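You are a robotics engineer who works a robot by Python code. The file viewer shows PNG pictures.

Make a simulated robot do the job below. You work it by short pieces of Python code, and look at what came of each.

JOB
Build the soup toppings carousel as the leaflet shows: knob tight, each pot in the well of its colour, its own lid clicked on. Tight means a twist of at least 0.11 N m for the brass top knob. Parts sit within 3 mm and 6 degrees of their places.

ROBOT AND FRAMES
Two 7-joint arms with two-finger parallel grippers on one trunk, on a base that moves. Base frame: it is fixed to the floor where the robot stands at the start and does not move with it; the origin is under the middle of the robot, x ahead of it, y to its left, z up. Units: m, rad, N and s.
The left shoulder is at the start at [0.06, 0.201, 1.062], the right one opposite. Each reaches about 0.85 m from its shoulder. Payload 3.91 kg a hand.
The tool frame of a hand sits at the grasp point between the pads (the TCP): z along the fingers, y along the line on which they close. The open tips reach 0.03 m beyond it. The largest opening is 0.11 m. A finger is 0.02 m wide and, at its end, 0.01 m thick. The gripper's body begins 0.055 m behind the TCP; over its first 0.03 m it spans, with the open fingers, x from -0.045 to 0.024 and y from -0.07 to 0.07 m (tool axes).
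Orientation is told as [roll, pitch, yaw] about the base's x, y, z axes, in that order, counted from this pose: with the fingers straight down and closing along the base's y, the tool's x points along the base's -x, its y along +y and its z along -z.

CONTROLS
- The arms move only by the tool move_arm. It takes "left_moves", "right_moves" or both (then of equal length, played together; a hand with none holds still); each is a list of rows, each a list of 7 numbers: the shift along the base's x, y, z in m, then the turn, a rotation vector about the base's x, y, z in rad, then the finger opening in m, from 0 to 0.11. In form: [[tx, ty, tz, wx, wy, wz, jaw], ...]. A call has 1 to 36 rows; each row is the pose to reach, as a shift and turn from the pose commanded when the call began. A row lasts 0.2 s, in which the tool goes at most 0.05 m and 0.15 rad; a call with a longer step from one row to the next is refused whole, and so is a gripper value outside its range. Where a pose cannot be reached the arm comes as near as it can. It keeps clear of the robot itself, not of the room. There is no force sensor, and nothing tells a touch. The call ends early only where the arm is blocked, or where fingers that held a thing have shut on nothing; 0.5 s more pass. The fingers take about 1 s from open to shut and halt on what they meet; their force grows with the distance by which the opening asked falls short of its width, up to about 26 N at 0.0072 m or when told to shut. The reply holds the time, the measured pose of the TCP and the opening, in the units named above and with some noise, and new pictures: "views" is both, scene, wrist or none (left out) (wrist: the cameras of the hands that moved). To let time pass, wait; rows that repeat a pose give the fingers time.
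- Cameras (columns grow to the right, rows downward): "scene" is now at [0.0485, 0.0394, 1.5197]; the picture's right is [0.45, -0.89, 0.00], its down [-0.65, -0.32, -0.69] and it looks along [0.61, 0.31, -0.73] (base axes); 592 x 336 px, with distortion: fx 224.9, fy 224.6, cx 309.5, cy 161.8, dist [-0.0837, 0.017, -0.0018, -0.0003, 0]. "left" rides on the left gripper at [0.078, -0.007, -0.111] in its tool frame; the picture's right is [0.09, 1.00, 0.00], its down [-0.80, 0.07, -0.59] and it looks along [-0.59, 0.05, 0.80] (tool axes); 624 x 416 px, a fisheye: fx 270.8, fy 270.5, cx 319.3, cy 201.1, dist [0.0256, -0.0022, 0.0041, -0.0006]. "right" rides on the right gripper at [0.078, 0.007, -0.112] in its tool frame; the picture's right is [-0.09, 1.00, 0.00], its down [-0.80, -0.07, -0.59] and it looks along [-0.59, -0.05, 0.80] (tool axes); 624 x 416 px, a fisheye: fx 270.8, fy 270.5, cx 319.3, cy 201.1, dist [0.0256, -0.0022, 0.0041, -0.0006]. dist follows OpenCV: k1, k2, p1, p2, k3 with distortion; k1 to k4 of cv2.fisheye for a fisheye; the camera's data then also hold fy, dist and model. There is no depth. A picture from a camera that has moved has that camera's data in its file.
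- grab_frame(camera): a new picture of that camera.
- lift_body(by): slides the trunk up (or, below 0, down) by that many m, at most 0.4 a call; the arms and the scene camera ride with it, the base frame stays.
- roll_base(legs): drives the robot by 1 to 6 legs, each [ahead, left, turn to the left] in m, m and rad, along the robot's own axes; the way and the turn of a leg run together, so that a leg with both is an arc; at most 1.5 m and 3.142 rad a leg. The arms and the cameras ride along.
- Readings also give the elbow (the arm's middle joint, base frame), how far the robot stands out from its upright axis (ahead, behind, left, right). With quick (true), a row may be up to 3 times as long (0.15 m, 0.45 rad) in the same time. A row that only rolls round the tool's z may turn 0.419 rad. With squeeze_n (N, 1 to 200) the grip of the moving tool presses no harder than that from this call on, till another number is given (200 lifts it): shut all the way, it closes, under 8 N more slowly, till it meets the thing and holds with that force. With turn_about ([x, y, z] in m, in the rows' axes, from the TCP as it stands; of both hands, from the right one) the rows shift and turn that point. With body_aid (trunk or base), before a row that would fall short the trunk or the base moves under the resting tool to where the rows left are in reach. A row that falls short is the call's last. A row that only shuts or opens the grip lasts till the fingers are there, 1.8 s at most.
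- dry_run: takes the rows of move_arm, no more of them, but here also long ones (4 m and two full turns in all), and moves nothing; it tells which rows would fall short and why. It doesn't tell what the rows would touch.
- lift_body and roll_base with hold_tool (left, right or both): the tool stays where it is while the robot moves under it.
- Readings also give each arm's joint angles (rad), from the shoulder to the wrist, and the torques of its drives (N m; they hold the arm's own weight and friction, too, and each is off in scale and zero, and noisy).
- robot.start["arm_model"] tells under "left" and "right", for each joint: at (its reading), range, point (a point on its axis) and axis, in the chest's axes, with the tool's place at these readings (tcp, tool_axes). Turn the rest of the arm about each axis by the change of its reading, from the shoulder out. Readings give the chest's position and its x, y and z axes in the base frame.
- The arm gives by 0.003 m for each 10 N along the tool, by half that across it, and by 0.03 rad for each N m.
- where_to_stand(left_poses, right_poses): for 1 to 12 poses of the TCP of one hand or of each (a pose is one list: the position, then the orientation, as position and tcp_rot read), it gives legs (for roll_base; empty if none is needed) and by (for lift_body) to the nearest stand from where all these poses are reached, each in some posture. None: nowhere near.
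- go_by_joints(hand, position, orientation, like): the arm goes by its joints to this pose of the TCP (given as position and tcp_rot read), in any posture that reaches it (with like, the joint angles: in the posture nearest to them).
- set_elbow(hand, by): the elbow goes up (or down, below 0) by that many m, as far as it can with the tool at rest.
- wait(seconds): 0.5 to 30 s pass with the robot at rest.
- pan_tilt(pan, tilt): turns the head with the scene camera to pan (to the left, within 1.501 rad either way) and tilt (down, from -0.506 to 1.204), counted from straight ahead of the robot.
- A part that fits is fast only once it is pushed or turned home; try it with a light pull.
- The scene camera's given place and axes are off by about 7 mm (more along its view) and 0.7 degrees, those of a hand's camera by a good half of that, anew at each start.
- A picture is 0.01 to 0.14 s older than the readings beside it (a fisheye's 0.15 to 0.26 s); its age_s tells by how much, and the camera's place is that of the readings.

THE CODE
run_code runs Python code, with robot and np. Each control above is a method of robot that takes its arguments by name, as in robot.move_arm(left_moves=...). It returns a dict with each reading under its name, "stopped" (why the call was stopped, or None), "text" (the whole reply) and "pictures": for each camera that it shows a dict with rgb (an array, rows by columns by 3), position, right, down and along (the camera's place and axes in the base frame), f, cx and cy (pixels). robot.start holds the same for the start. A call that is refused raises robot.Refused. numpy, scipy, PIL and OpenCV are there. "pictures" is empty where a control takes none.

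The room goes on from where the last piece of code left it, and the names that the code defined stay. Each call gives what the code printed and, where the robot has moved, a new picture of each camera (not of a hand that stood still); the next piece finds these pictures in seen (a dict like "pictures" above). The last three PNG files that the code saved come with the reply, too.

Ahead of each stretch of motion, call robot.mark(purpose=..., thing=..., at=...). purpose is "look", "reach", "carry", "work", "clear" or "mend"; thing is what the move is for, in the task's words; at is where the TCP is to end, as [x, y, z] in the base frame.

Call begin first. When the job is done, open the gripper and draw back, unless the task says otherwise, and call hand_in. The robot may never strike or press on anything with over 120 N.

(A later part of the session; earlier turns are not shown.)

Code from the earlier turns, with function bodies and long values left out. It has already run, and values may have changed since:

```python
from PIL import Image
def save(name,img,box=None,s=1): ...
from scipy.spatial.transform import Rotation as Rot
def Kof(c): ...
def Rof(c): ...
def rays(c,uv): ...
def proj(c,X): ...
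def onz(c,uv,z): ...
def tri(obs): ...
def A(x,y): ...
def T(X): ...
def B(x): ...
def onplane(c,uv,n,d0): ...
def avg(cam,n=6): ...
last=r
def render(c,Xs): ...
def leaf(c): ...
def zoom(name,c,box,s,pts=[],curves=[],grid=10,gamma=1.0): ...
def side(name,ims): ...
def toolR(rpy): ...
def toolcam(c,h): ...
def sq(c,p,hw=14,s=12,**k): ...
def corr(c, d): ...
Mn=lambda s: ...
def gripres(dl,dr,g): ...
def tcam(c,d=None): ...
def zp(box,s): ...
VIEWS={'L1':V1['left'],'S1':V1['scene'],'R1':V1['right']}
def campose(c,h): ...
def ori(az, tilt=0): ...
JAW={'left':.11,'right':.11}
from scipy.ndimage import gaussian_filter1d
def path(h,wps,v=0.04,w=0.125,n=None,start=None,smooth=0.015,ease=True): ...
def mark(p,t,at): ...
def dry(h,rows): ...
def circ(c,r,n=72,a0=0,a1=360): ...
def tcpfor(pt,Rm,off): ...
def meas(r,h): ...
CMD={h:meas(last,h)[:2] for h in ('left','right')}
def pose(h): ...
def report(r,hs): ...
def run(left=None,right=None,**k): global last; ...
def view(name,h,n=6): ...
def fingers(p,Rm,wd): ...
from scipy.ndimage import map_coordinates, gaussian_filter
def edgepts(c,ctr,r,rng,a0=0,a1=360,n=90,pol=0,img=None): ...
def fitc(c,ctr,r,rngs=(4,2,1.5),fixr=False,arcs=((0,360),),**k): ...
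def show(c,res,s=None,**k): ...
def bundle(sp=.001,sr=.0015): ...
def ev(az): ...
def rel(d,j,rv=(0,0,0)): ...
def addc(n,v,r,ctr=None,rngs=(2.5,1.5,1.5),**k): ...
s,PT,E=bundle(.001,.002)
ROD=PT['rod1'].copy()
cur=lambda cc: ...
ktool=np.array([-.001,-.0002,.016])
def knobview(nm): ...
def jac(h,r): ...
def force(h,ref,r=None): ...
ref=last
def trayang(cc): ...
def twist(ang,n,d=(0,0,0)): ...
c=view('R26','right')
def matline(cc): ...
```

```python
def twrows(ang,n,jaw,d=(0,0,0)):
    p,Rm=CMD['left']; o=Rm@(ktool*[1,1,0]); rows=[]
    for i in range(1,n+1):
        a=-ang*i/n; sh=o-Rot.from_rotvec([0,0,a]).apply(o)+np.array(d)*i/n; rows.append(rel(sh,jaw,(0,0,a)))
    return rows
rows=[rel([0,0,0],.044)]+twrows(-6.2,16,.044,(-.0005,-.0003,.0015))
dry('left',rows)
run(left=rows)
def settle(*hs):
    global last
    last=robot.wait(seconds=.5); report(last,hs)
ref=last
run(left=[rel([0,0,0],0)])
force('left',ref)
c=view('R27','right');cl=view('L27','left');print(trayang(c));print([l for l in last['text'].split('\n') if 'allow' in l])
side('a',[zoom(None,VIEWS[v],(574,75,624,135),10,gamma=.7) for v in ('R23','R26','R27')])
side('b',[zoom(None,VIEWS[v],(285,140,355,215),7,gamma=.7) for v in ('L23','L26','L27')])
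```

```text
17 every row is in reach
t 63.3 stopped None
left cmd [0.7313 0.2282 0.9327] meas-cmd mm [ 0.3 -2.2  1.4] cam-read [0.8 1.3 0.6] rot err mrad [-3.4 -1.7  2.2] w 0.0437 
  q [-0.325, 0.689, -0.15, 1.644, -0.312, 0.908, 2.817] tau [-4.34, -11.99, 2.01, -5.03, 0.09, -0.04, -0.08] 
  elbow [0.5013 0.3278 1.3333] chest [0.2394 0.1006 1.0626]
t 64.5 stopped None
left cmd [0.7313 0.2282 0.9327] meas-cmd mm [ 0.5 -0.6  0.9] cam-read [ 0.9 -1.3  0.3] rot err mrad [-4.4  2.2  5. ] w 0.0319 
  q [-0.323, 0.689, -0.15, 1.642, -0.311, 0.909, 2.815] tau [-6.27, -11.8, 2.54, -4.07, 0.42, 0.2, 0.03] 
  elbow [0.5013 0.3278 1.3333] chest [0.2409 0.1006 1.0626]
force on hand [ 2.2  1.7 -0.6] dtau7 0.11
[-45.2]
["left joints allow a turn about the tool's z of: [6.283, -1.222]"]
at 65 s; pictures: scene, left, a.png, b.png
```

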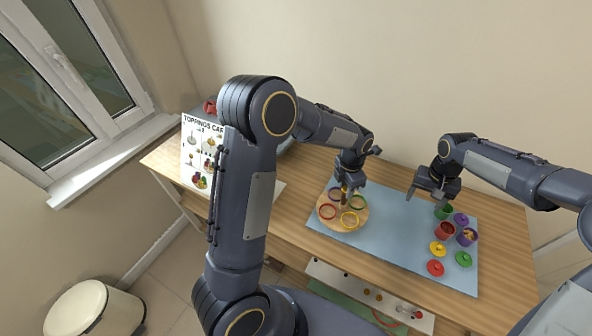

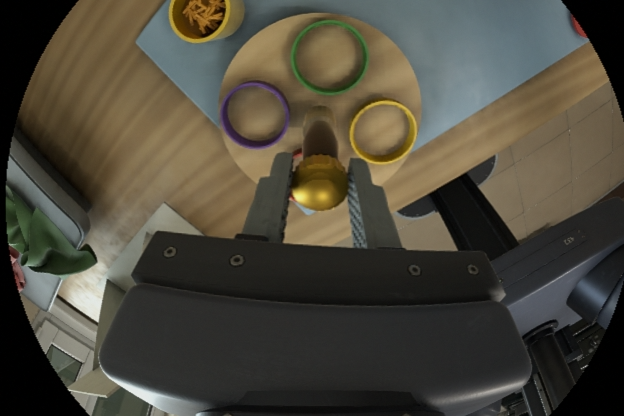

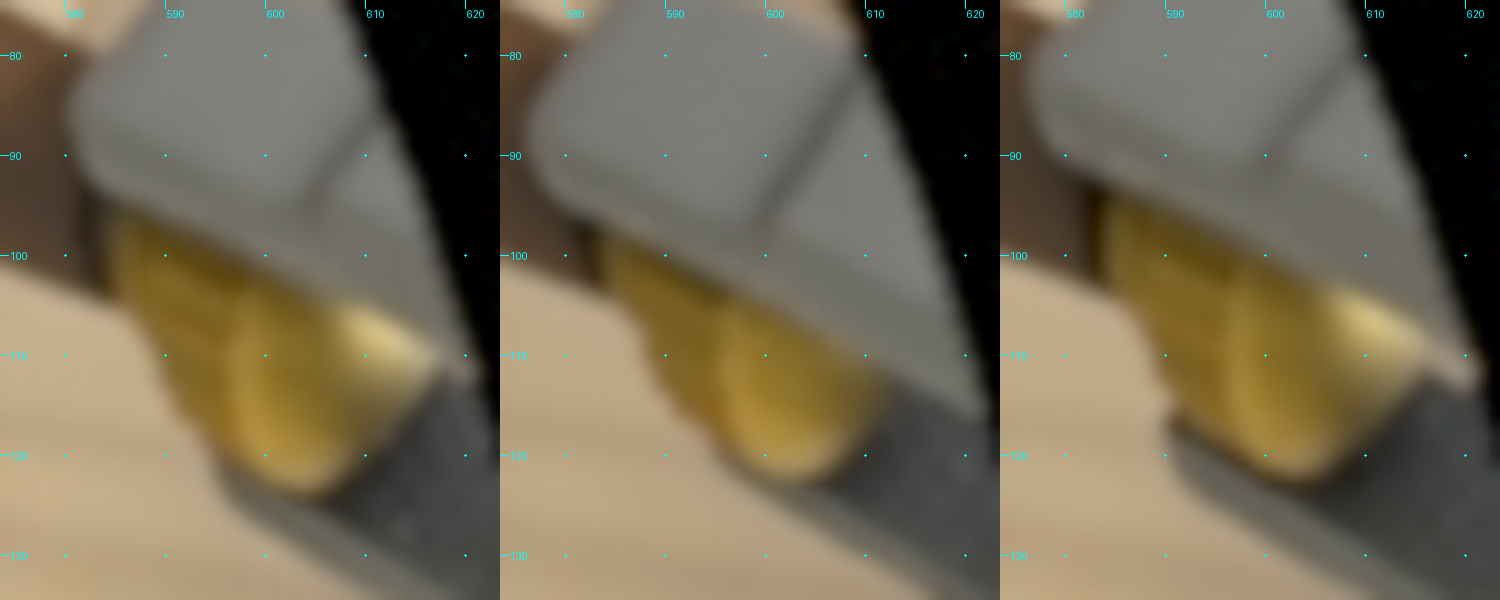

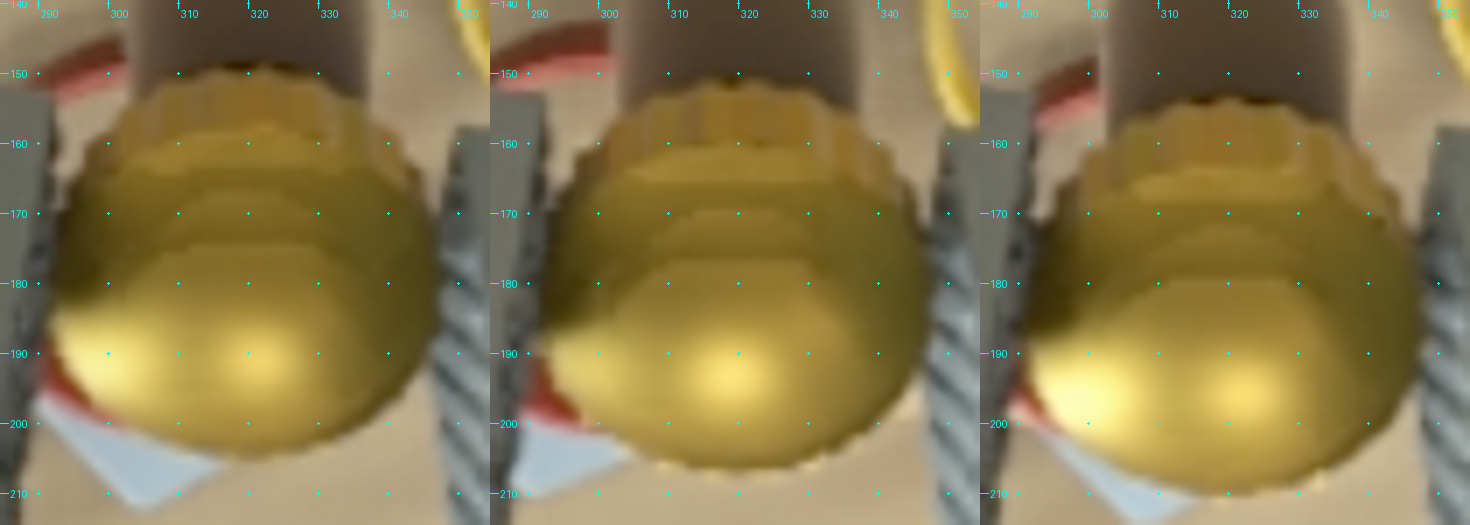

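```python
vs=[]
for k in range(4):
    run(left=twrows(1.55,4,0,(0,0,-.0028 if k==0 else -.0004)))
    force('left',ref)
    c=view(f'R28{k}','right',3);cl=view(f'L28{k}','left',3);ta=trayang(c);print(ta);vs.append(f'28{k}')
    if last['left_joint torques'][6]<-.19 or abs(ta[0]+45.2)>3 or last['stopped']: break
side('a',[zoom(None,VIEWS['R'+v],(574,75,624,135),8,gamma=.7) for v in vs])
side('b',[zoom(None,VIEWS['L'+v],(285,140,355,215),6,gamma=.7) for v in vs])
```

```text
t 65.8 stopped None
left cmd [0.7298 0.2284 0.9299] meas-cmd mm [-0.2 -1.1  2.4] cam-read [-0.1  0.6  0.2] rot err mrad [ 2.4 -3.6 -6.7] w 0.0319 
  q [-0.072, 0.691, 0.211, 1.651, -0.586, 0.983, 1.463] tau [-3.93, -10.15, 3.09, -1.48, 0.45, 0.37, -0.07] 
  elbow [0.5162 0.3751 1.3126] chest [0.2406 0.1013 1.0619]
force on hand [4.3 1.7 4.1] dtau7 0.01
[-45.]
t 67.0 stopped None
left cmd [0.73   0.2298 0.9295] meas-cmd mm [-0.1 -0.1  4.1] cam-read [1.2 0.8 0.5] rot err mrad [-4.6 -6.3 -4.5] w 0.0319 
  q [0.161, 0.747, 0.541, 1.658, -0.81, 1.08, 0.065] tau [-3.77, -12.3, 3.25, -2.14, 0.04, 0.59, -0.09] 
  elbow [0.5259 0.4195 1.2817] chest [0.2406 0.1014 1.0626]
force on hand [ 4.3 -0.6 -1. ] dtau7 -0.01
[-44.9]
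t 68.2 stopped None
left cmd [0.7314 0.2297 0.9291] meas-cmd mm [ 0.5 -0.1  4. ] cam-read [ 1.1  1.6 -0.5] rot err mrad [-3.5 -5.8 -5.4] w 0.0319 
  q [0.316, 0.84, 0.792, 1.651, -0.984, 1.204, -1.386] tau [-4.09, -12.3, 4.4, -0.93, 0.48, 0.68, -0.08] 
  elbow [0.538  0.4514 1.2489] chest [0.2407 0.1013 1.0627]
force on hand [ 6.6  0.5 -3. ] dtau7 0.0
[-45.2]
t 69.4 stopped None
left cmd [0.7313 0.2282 0.9287] meas-cmd mm [ 0.5 -0.4  3.6] cam-read [ 1.6  0.4 -0.4] rot err mrad [-5.4 -5.9 -3.2] w 0.0319 
  q [0.426, 0.953, 1.009, 1.649, -1.138, 1.34, -2.852] tau [-4.1, -12.65, 5.33, -0.71, 0.53, 0.49, -0.06] 
  elbow [0.5475 0.4739 1.2041] chest [0.2415 0.1013 1.0613]
force on hand [ 6.4  0.9 -5.5] dtau7 0.02
[-45.]
at 69 s; pictures: scene, left, a.png, b.png
```

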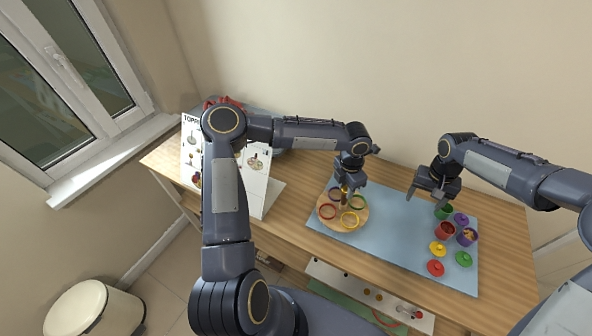

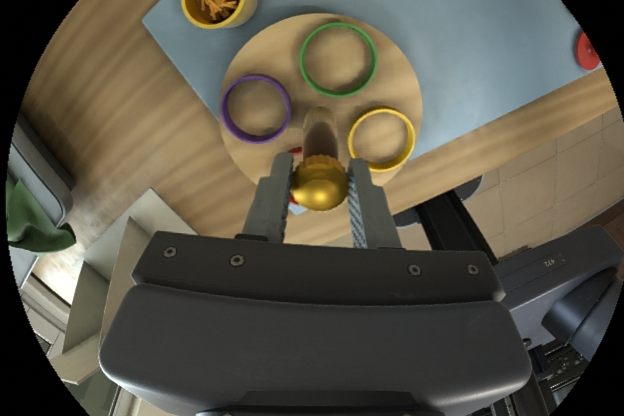

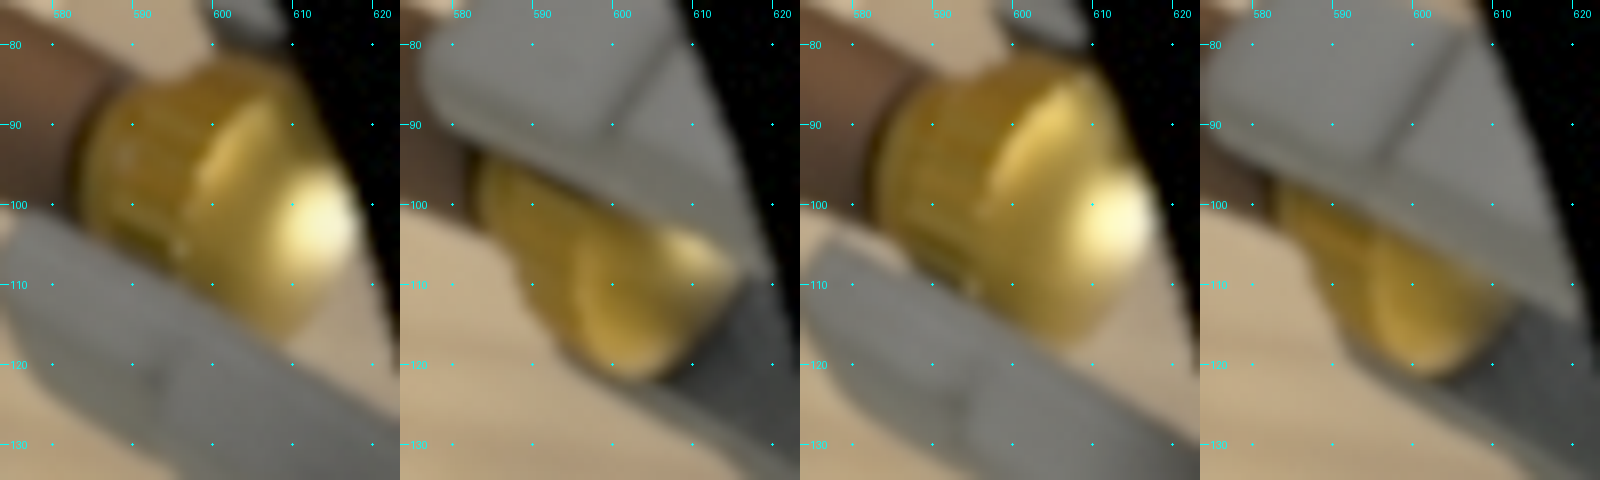

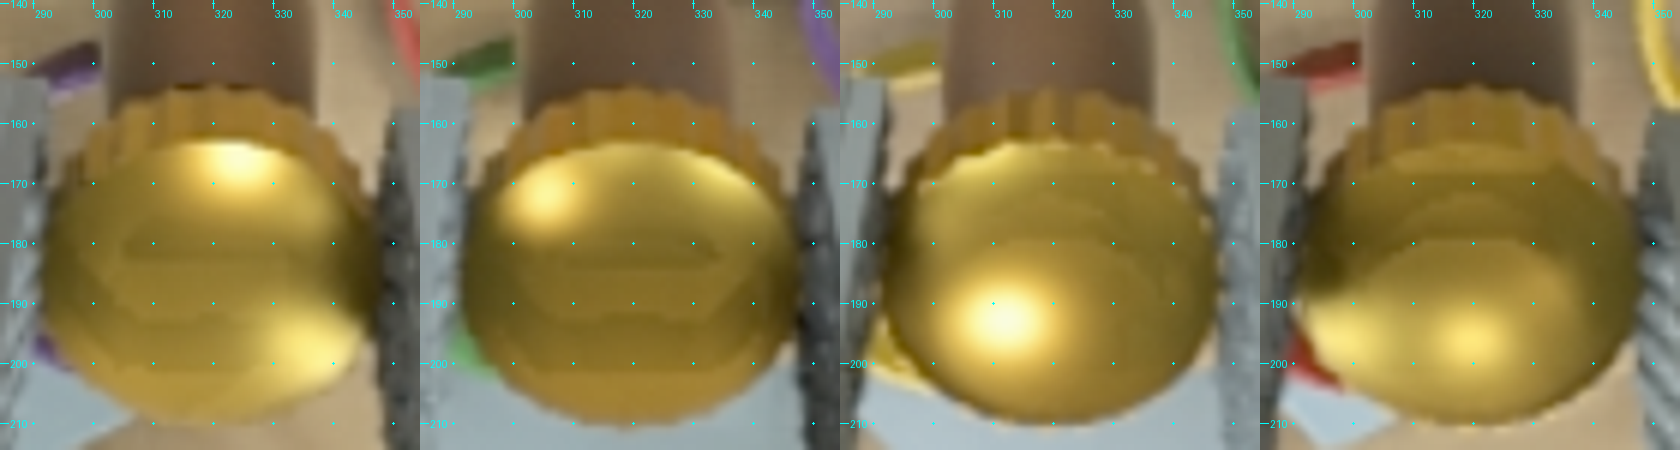

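```python
c0=tcam(VIEWS['R18'])
dirc=c0['position']-ROD;dirc[2]=0;dirc/=np.linalg.norm(dirc); azc=np.degrees(np.arctan2(dirc[1],dirc[0]))
zs=np.arange(.890,.912,.0001)
for v in ('R22','R23','R24','R25','R26','R27','R280','R281','R282','R283'):
    im=VIEWS[v]['rgb'].astype(float); out=[]
    for da in (0,15,25):
        uv=proj(c0,[np.r_[(ROD+.0095*ev(azc+da))[:2],z] for z in zs]); pr=map_coordinates(im[...,0]+im[...,1]-2*im[...,2],[uv[:,1],uv[:,0]],order=3)
        out.append(zs[np.argmax(gaussian_filter1d(pr,6,order=1))])
    print(v,np.round(out,4))
side('a',[zoom(None,VIEWS[v],(570,72,610,112),13,gamma=.6) for v in ('R18','R25','R282')])
```

```text
R22 [0.9057 0.9065 0.9062]
R23 [0.9028 0.903  0.9028]
R24 [0.9023 0.9026 0.9024]
R25 [0.9018 0.9013 0.9012]
R26 [0.908  0.9009 0.9018]
R27 [0.9017 0.901  0.9014]
R280 [0.9013 0.9009 0.9012]
R281 [0.901  0.9008 0.9006]
R282 [0.9005 0.9002 0.9003]
R283 [0.8995 0.9001 0.9008]
at 69 s; pictures: a.png
```

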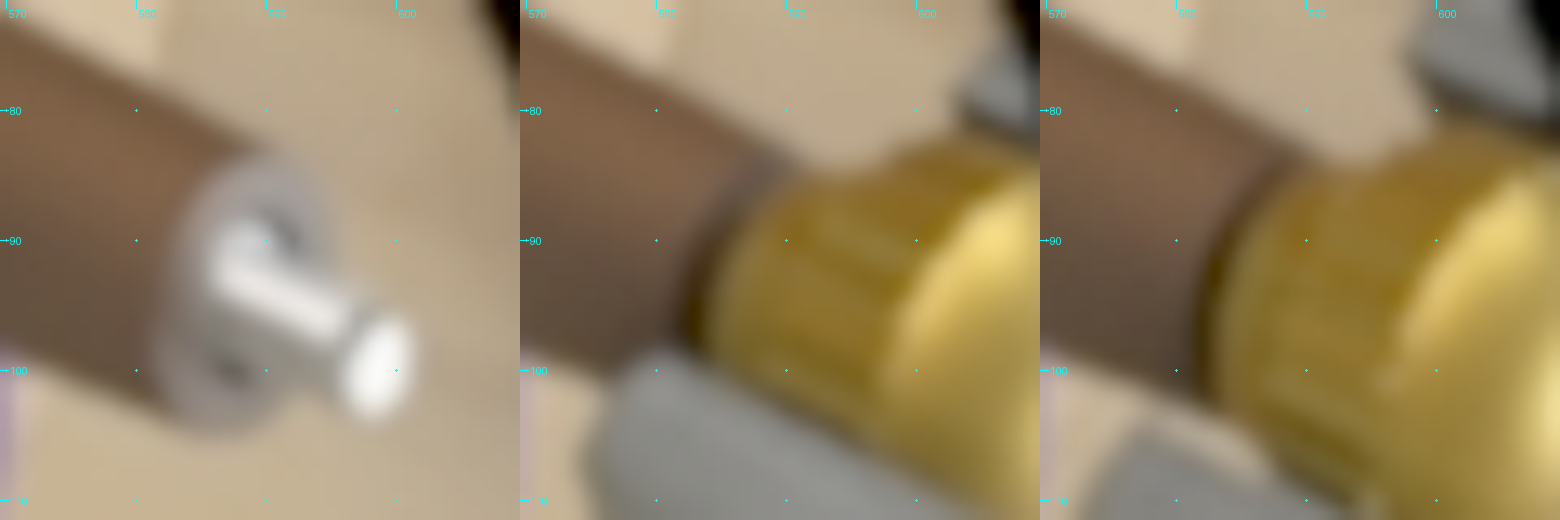

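View /workdir/runs/start0/a.png

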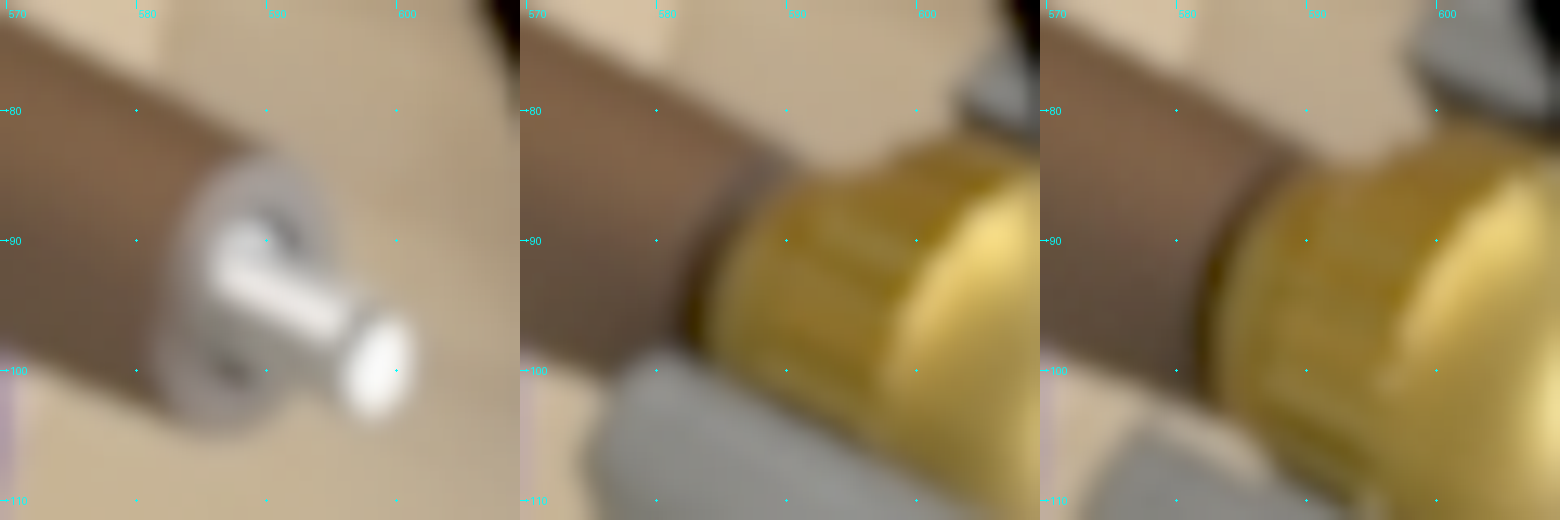

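```python
run(left=[rel([0,0,0],.044)]+twrows(-6.2,16,.044,(.0007,-.0002,.0035)))
ref=last
run(left=[rel([0,0,0],0)])
vs=[]
def knobz(v):
    im=VIEWS[v]['rgb'].astype(float); out=[]
    for da in (0,15,25):
        uv=proj(c0,[np.r_[(ROD+.0095*ev(azc+da))[:2],z] for z in zs]); pr=map_coordinates(im[...,0]+im[...,1]-2*im[...,2],[uv[:,1],uv[:,0]],order=3)
        out.append(zs[np.argmax(gaussian_filter1d(pr,6,order=1))])
    return np.round(out,4)
view('L29','left',3)
for k in range(4):
    run(left=twrows(1.55,4,0,(0,0,-.0028 if k==0 else -.0005)))
    force('left',ref)
    c=view(f'R29{k}','right',3);cl=view(f'L29{k}','left',3);ta=trayang(c);print(ta,knobz(f'R29{k}'));vs.append(f'29{k}')
    if last['left_joint torques'][6]<-.17 or abs(ta[0]+45.2)>3 or last['stopped']: break
side('a',[zoom(None,VIEWS['R'+v],(574,75,624,135),8,gamma=.7) for v in vs])
side('b',[zoom(None,VIEWS['L'+v],(285,140,355,215),5,gamma=.7) for v in ['29']+vs])
```

```text
t 73.8 stopped None
left cmd [0.732  0.228  0.9322] meas-cmd mm [-0.9 -1.7  1.3] cam-read [ 0.2 -1.2  1.4] rot err mrad [1.1 3.1 2.4] w 0.0435 
  q [-0.304, 0.689, -0.12, 1.642, -0.337, 0.916, 2.834] tau [-4.42, -11.99, 2.24, -4.64, -0.06, -0.15, -0.08] 
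  elbow [0.5019 0.3313 1.3299] chest [0.2412 0.1011 1.0616]
t 75.0 stopped None
left cmd [0.732  0.228  0.9322] meas-cmd mm [-0.4 -0.7  2.4] cam-read [ 0.8 -1.4 -0.7] rot err mrad [1.3 5.1 2.1] w 0.0319 
  q [-0.304, 0.689, -0.12, 1.639, -0.337, 0.922, 2.833] tau [-4.93, -11.38, 2.34, -4.44, 0.26, -0.19, -0.02] 
  elbow [0.5019 0.3313 1.3299] chest [0.241  0.1012 1.0616]
t 76.2 stopped None
left cmd [0.7305 0.2282 0.9294] meas-cmd mm [-0.9 -0.9  4.5] cam-read [-0.3 -1.4 -0.3] rot err mrad [ 4.3 -1.5 -2.9] w 0.0319 
  q [-0.068, 0.695, 0.218, 1.646, -0.59, 0.988, 1.468] tau [-4.69, -9.7, 3.41, -3.79, 0.17, -0.52, -0.09] 
  elbow [0.5162 0.3748 1.313 ] chest [0.2395 0.1009 1.0618]
force on hand [-0.4  3.   4.1] dtau7 -0.01
[-45.3] [0.8998 0.8995 0.8989]
t 77.5 stopped None
left cmd [0.7307 0.2296 0.9289] meas-cmd mm [-0.8 -1.   4.3] cam-read [ 0.6 -0.1  1. ] rot err mrad [-0.5 -5.2 -7. ] w 0.0319 
  q [0.162, 0.75, 0.548, 1.653, -0.813, 1.091, 0.065] tau [-3.77, -10.58, 3.51, -2.47, -0.01, -0.06, -0.06] 
  elbow [0.5263 0.4221 1.2817] chest [0.2397 0.1007 1.0618]
force on hand [2.  1.3 2.2] dtau7 0.02
[-45.3] [0.8986 0.8994 0.8993]
t 78.7 stopped None
left cmd [0.7321 0.2295 0.9284] meas-cmd mm [-1.  -0.6  4.6] cam-read [0.4 0.6 0.6] rot err mrad [-3.2  2.8 -7.1] w 0.0318 
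  q [0.318, 0.846, 0.799, 1.642, -0.983, 1.216, -1.389] tau [-3.54, -12.36, 3.81, -2.77, -0.51, -0.21, -0.08] 
  elbow [0.5413 0.4514 1.2448] chest [0.2394 0.1008 1.0621]
force on hand [ 0.3  0.2 -0.6] dtau7 0.0
[-45.3] [0.8993 0.8992 0.8989]
t 79.9 stopped None
left cmd [0.732  0.228  0.9279] meas-cmd mm [-0.5 -2.1  3.7] cam-read [1.8 0.4 0. ] rot err mrad [ 1.3  0.7 -6.4] w 0.0318 
  q [0.426, 0.969, 1.023, 1.639, -1.148, 1.363, -2.85] tau [-4.47, -12.33, 5.41, -1.98, -0.17, -0.6, -0.07] 
  elbow [0.5511 0.4729 1.201 ] chest [0.2397 0.101  1.0613]
force on hand [ 0.9  2.8 -3.2] dtau7 0.01
[-45.6] [0.9112 0.8982 0.8987]
at 80 s; pictures: scene, a.png, b.png
```

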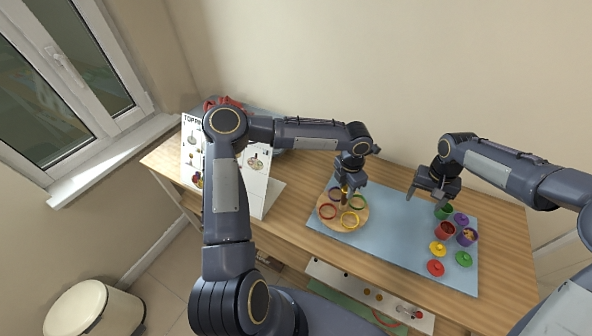

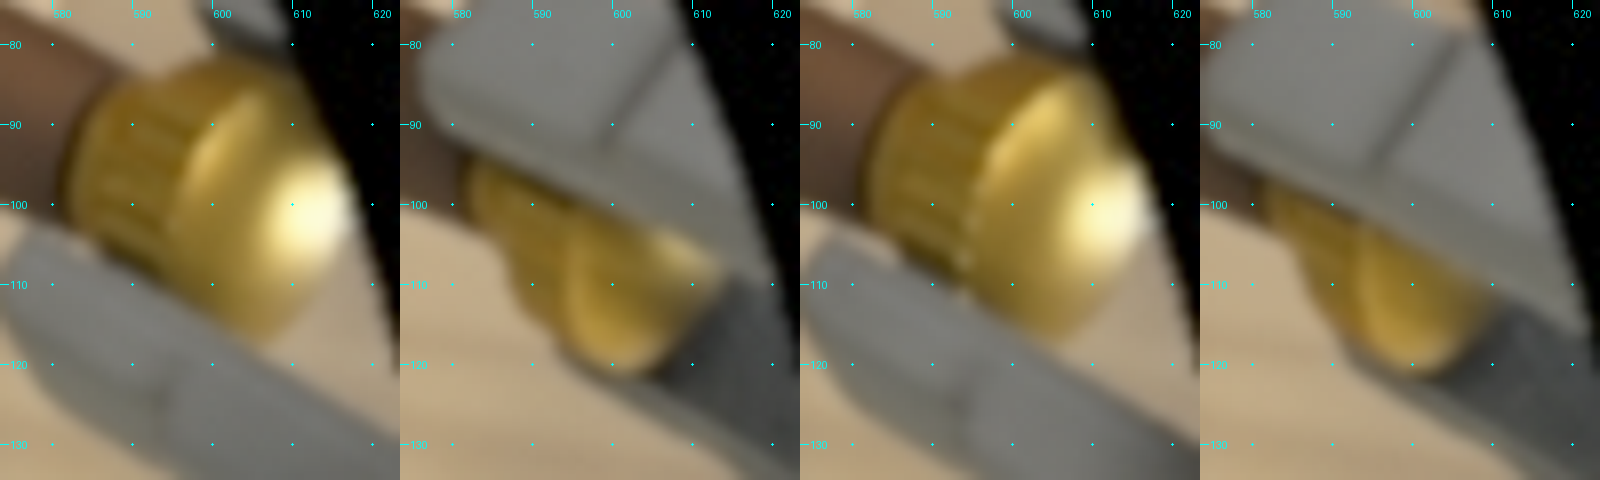

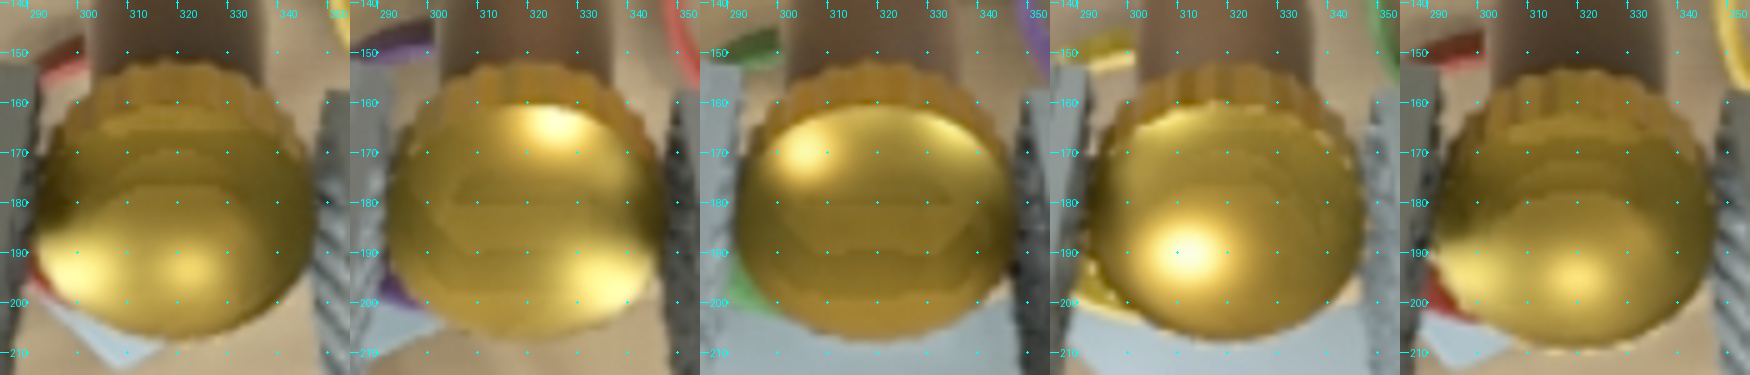

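```python
def enh(v,box,s):
    im=VIEWS[v]['rgb'].astype(float); cr=im[box[1]:box[3],box[0]:box[2]]; lo,hi=np.percentile(cr,[2,90]); return zoom(None,np.clip((im-lo)/(hi-lo)*220,0,255).astype(np.uint8),box,s)
def stack(name,rows):
    W=max(sum(i.width for i in r) for r in rows);o=Image.new('RGB',(W,sum(r[0].height for r in rows)));y=0
    for r in rows:
        x=0
        for i in r:o.paste(i,(x,y));x+=i.width
        y+=r[0].height
    o.save(name+'.png')
bx=(288,146,352,214)
stack('c',[[enh(v,bx,8) for v in r] for r in (('L27','L283','L29'),('L291','L292','L293'))])
```

```text
at 80 s; pictures: c.png
```

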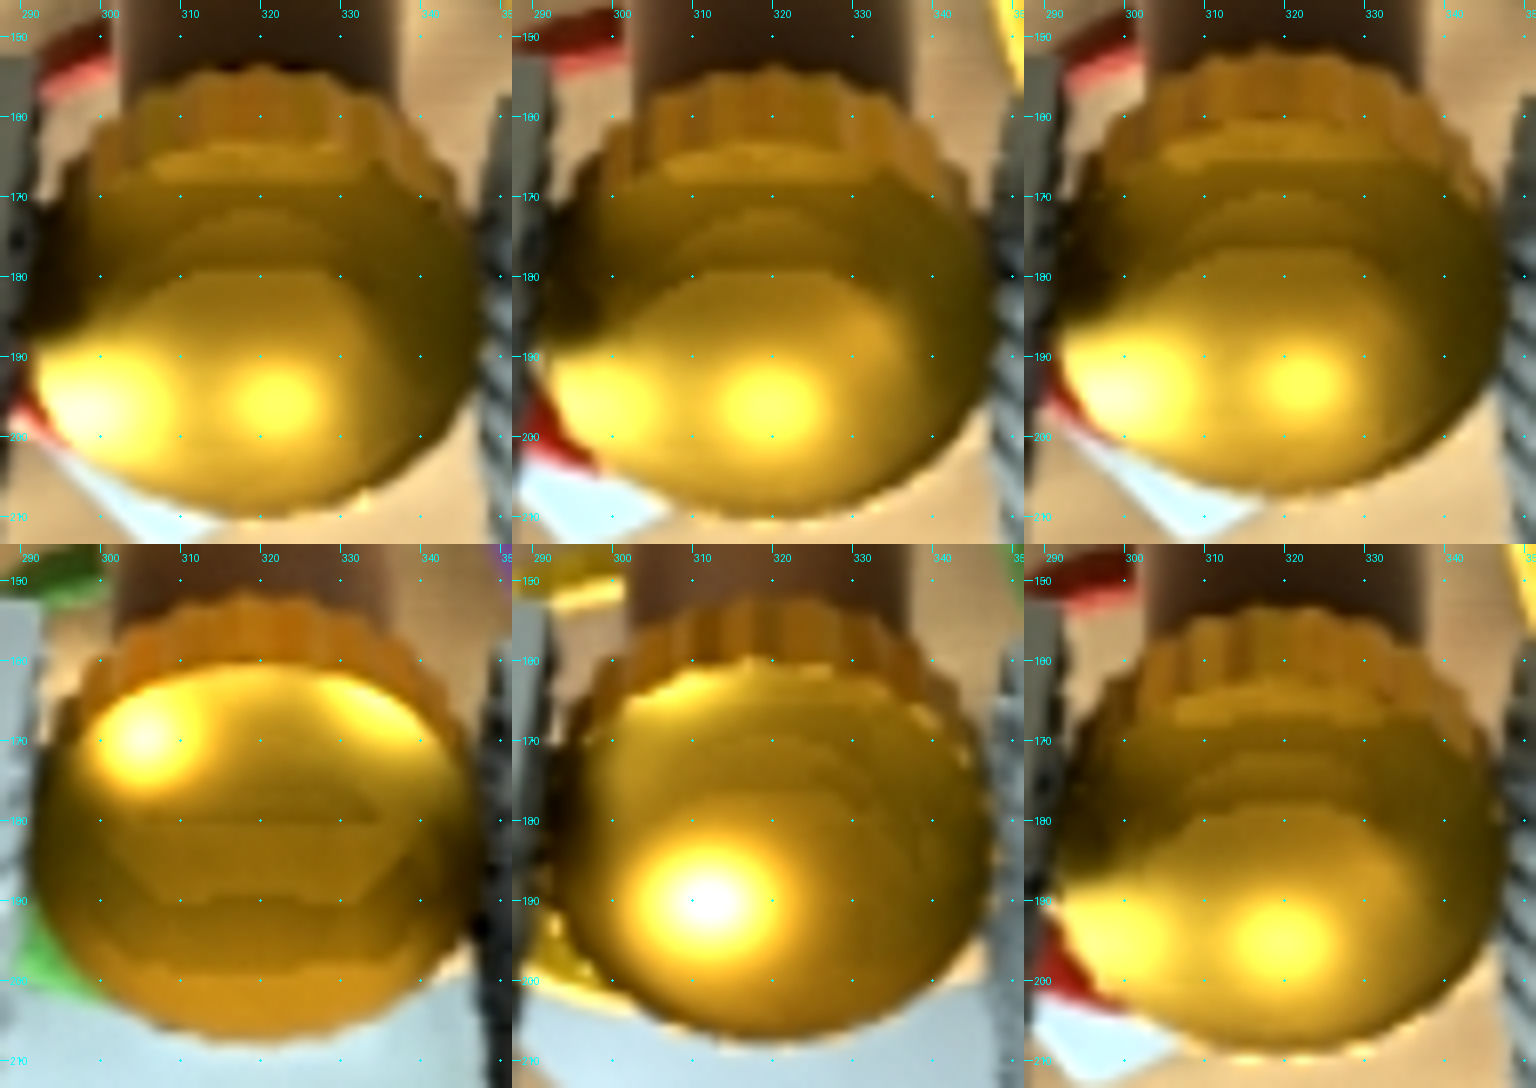

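```python
run(left=[rel([0,0,0],.044)]+twrows(-6.2,16,.044,(-.0002,.0002,.003)))
ref=last
run(left=[rel([0,0,0],0)],squeeze_n=200)
view('L30','left',4);view('R30','right',4)
run(left=twrows(.9,4,0,(0,0,-.003)))
force('left',ref)
c=view('R300','right',4);cl=view('L300','left',4);print(trayang(c),knobz('R300'))
stack('c',[[enh(v,bx,8) for v in ('L30','L300')],[zoom(None,VIEWS[v],(560,70,624,130),8,gamma=.7) for v in ('R30','R300')]])
```

```text
t 84.2 stopped None
left cmd [0.7318 0.2282 0.9309] meas-cmd mm [-1.5 -0.7  1.1] cam-read [1.7 0.1 1.5] rot err mrad [-2.3 -1.8  2.5] w 0.0438 
  q [-0.312, 0.688, -0.136, 1.651, -0.326, 0.901, 2.829] tau [-4.51, -12.81, 2.14, -4.75, -0.02, 0.03, -0.03] 
  elbow [0.5005 0.3279 1.3301] chest [0.2393 0.1011 1.0624]
t 85.1 stopped None
left cmd [0.7318 0.2282 0.9309] meas-cmd mm [ 0.2 -0.9  1.3] cam-read [2.1 0.2 1.1] rot err mrad [-2.9 -2.2 -3.1] w 0.0312 
  q [-0.311, 0.688, -0.133, 1.648, -0.328, 0.904, 2.822] tau [-4.8, -11.58, 2.17, -3.33, 0.3, 0.38, -0.07] 
  elbow [0.5005 0.3279 1.3301] chest [0.2395 0.1012 1.0625]
t 86.3 stopped None
left cmd [0.7309 0.228  0.9279] meas-cmd mm [-0.3 -1.2  4.7] cam-read [ 0.2 -0.3  2.4] rot err mrad [-1.8  2.4  0.1] w 0.0312 
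  q [-0.164, 0.689, 0.075, 1.642, -0.482, 0.951, 2.04] tau [-3.8, -8.64, 2.52, -3.34, 0.14, -0.35, -0.1] 
  elbow [0.5136 0.3593 1.3174] chest [0.2393 0.1017 1.0622]
force on hand [-1.1  2.4  8.9] dtau7 -0.07
[-45.3] [0.8987 0.8988 0.8985]
at 86 s; pictures: scene, left, c.png
```

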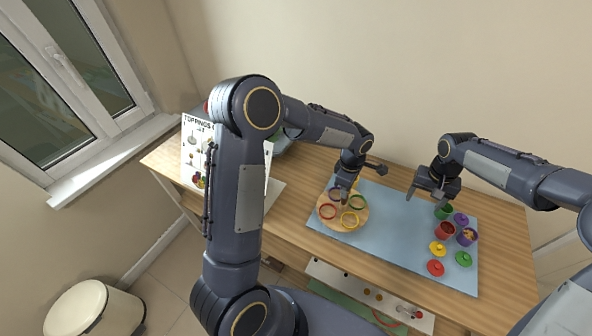

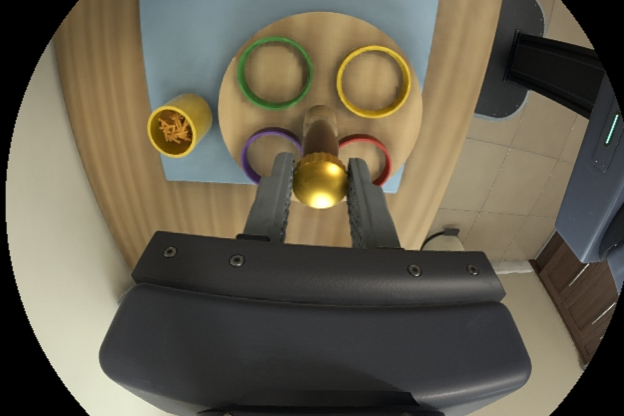

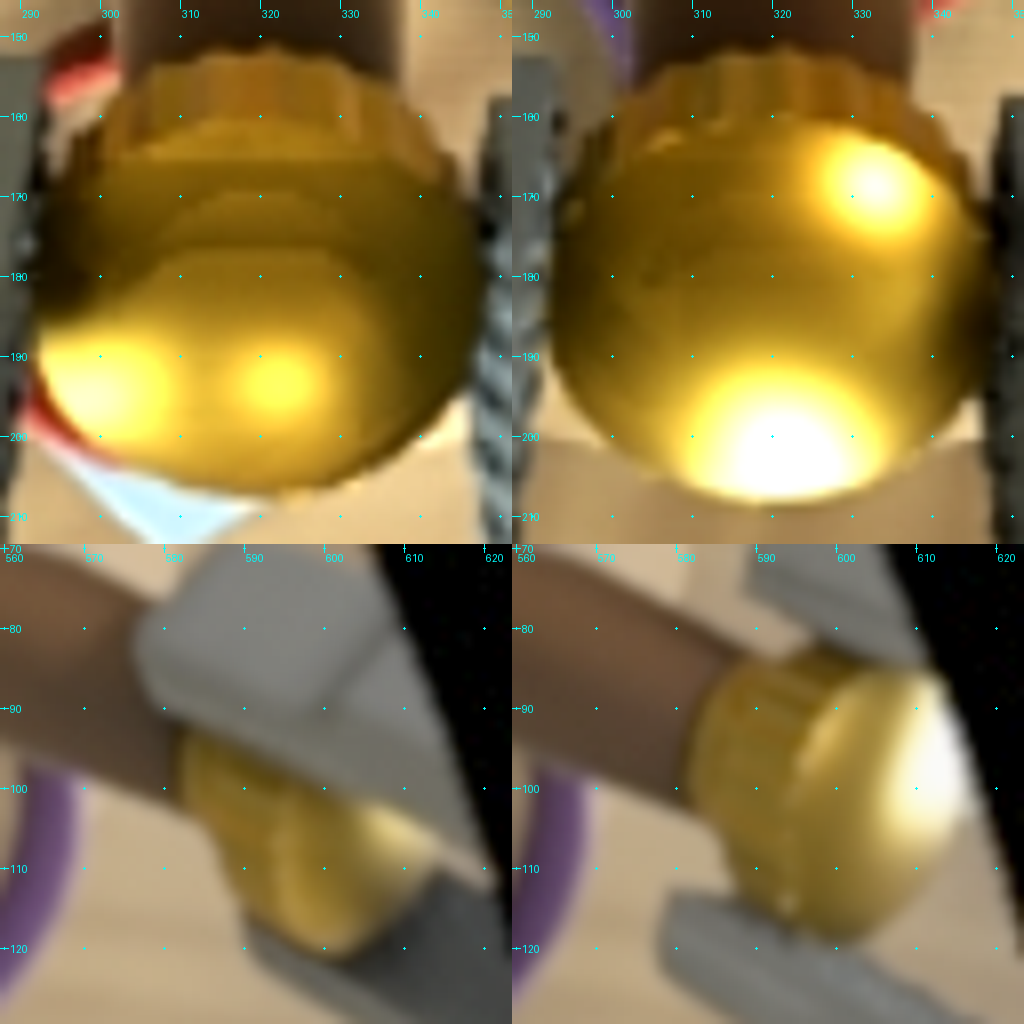

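```python
run(left=twrows(.9,4,0,(0,0,-.0002)))
force('left',ref)
c=view('R301','right',4);cl=view('L301','left',4);print(trayang(c),knobz('R301'))
stack('c',[[enh(v,bx,8) for v in ('L30','L300','L301')],[zoom(None,VIEWS[v],(560,70,624,130),8,gamma=.7) for v in ('R30','R300','R301')]])
```

```text
t 87.5 stopped None
left cmd [0.7302 0.2286 0.9277] meas-cmd mm [-0.2 -1.   3.8] cam-read [ 0.1  0.5 -1.2] rot err mrad [ 0.4 -1.4 -2.7] w 0.0304 
  q [-0.028, 0.703, 0.269, 1.648, -0.625, 0.998, 1.241] tau [-3.13, -10.61, 2.22, -3.89, -0.34, -0.1, -0.11] 
  elbow [0.5174 0.3858 1.3084] chest [0.2394 0.1016 1.0622]
force on hand [-1.1  0.   5.1] dtau7 -0.08
[-45.5] [0.8992 0.899  0.8985]
at 88 s; pictures: scene, left, c.png
```

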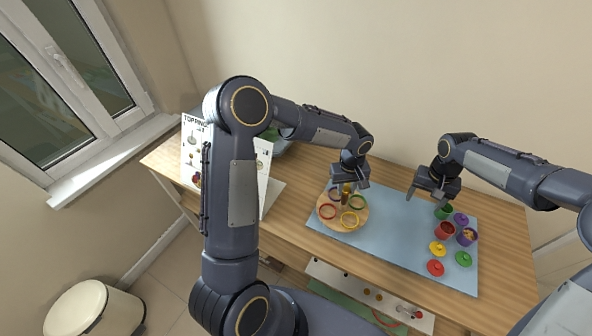

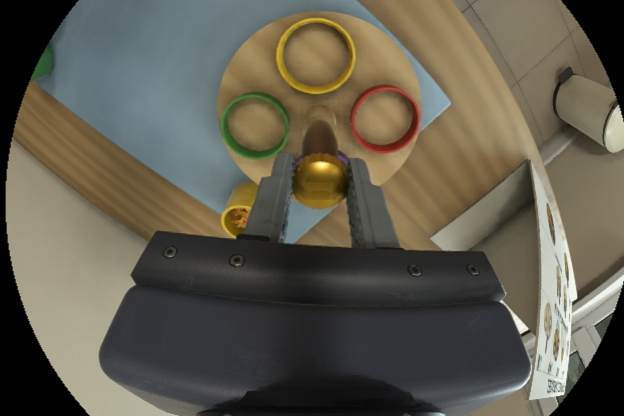

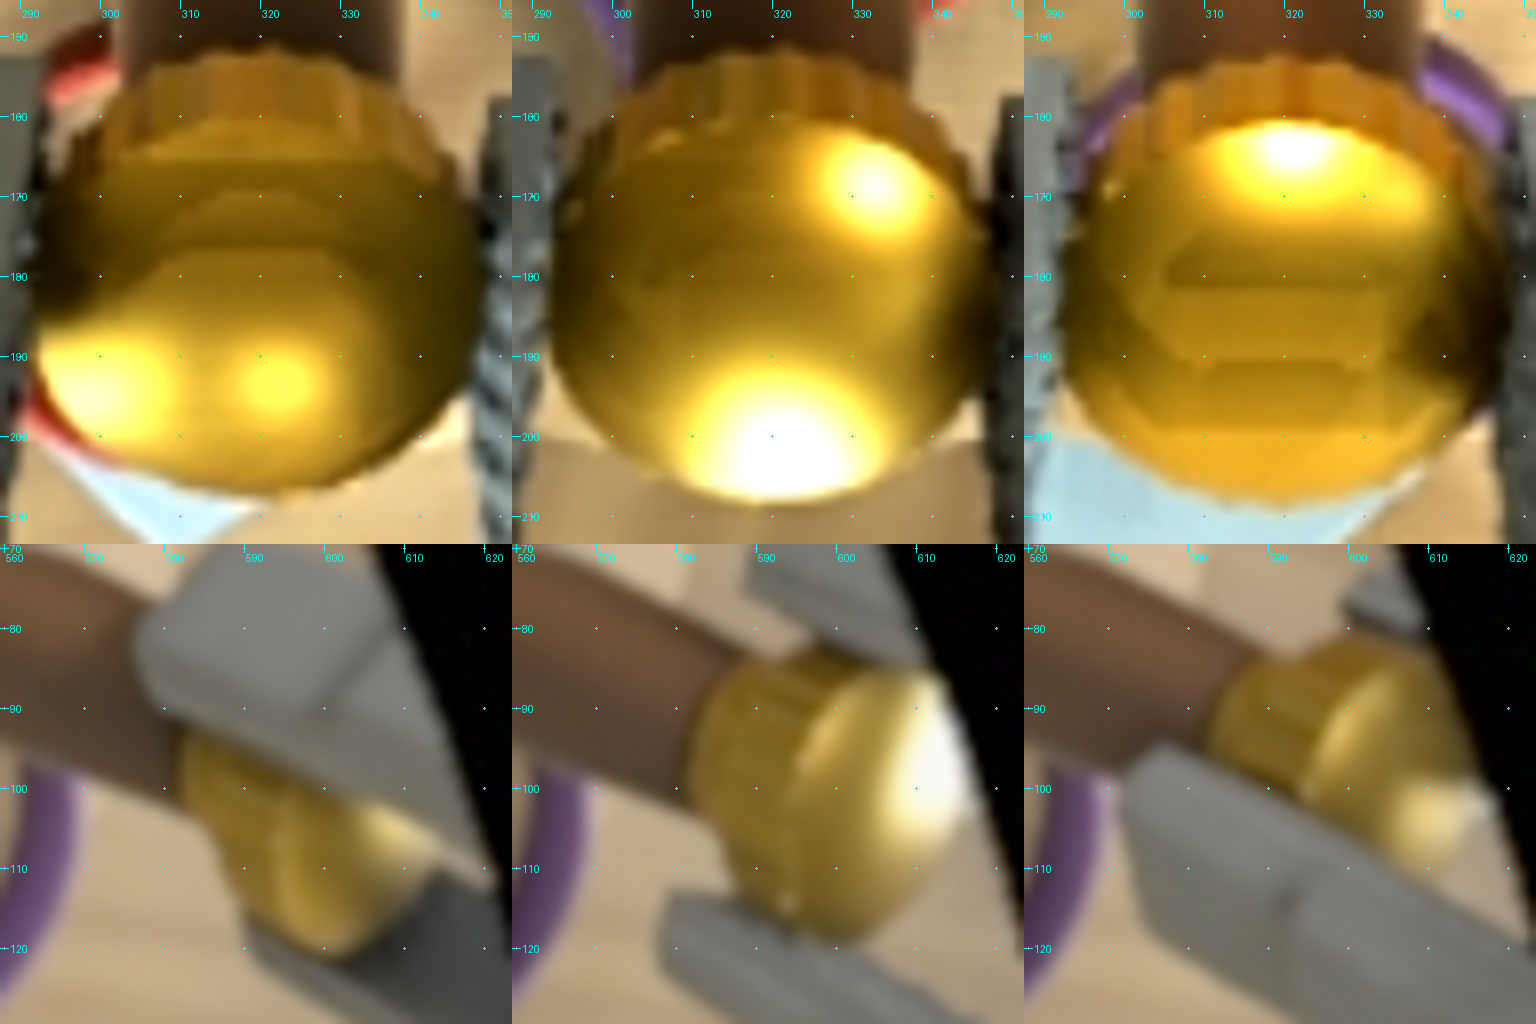

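```python
run(left=twrows(.085,2,0))
force('left',ref)
c=view('R302','right',6);cl=view('L302','left',6);print(trayang(c),knobz('R302'))
stack('c',[[enh(v,bx,8) for v in ('L300','L301','L302')],[zoom(None,VIEWS[v],(560,70,624,130),8,gamma=.7) for v in ('R300','R301','R302')]])
side('a',[zoom(None,tcam(VIEWS[v]),(120,0,520,260),2,curves=[matline(tcam(VIEWS[v]))],grid=0) for v in ('L301','L302')])
```

```text
t 88.3 stopped None
left cmd [0.7302 0.2287 0.9277] meas-cmd mm [-0.2 -1.3  4.8] cam-read [-0.  -0.1  0.9] rot err mrad [-0.5 -2.1 -1.2] w 0.0304 
  q [-0.017, 0.703, 0.284, 1.651, -0.635, 0.998, 1.168] tau [-3.41, -10.39, 2.71, -2.62, -0.03, 0.06, -0.11] 
  elbow [0.5166 0.3849 1.3053] chest [0.2397 0.1017 1.0622]
force on hand [1.1 1.1 5.4] dtau7 -0.08
[-45.3] [0.8991 0.8985 0.9091]
at 88 s; pictures: scene, left, c.png, a.png
```

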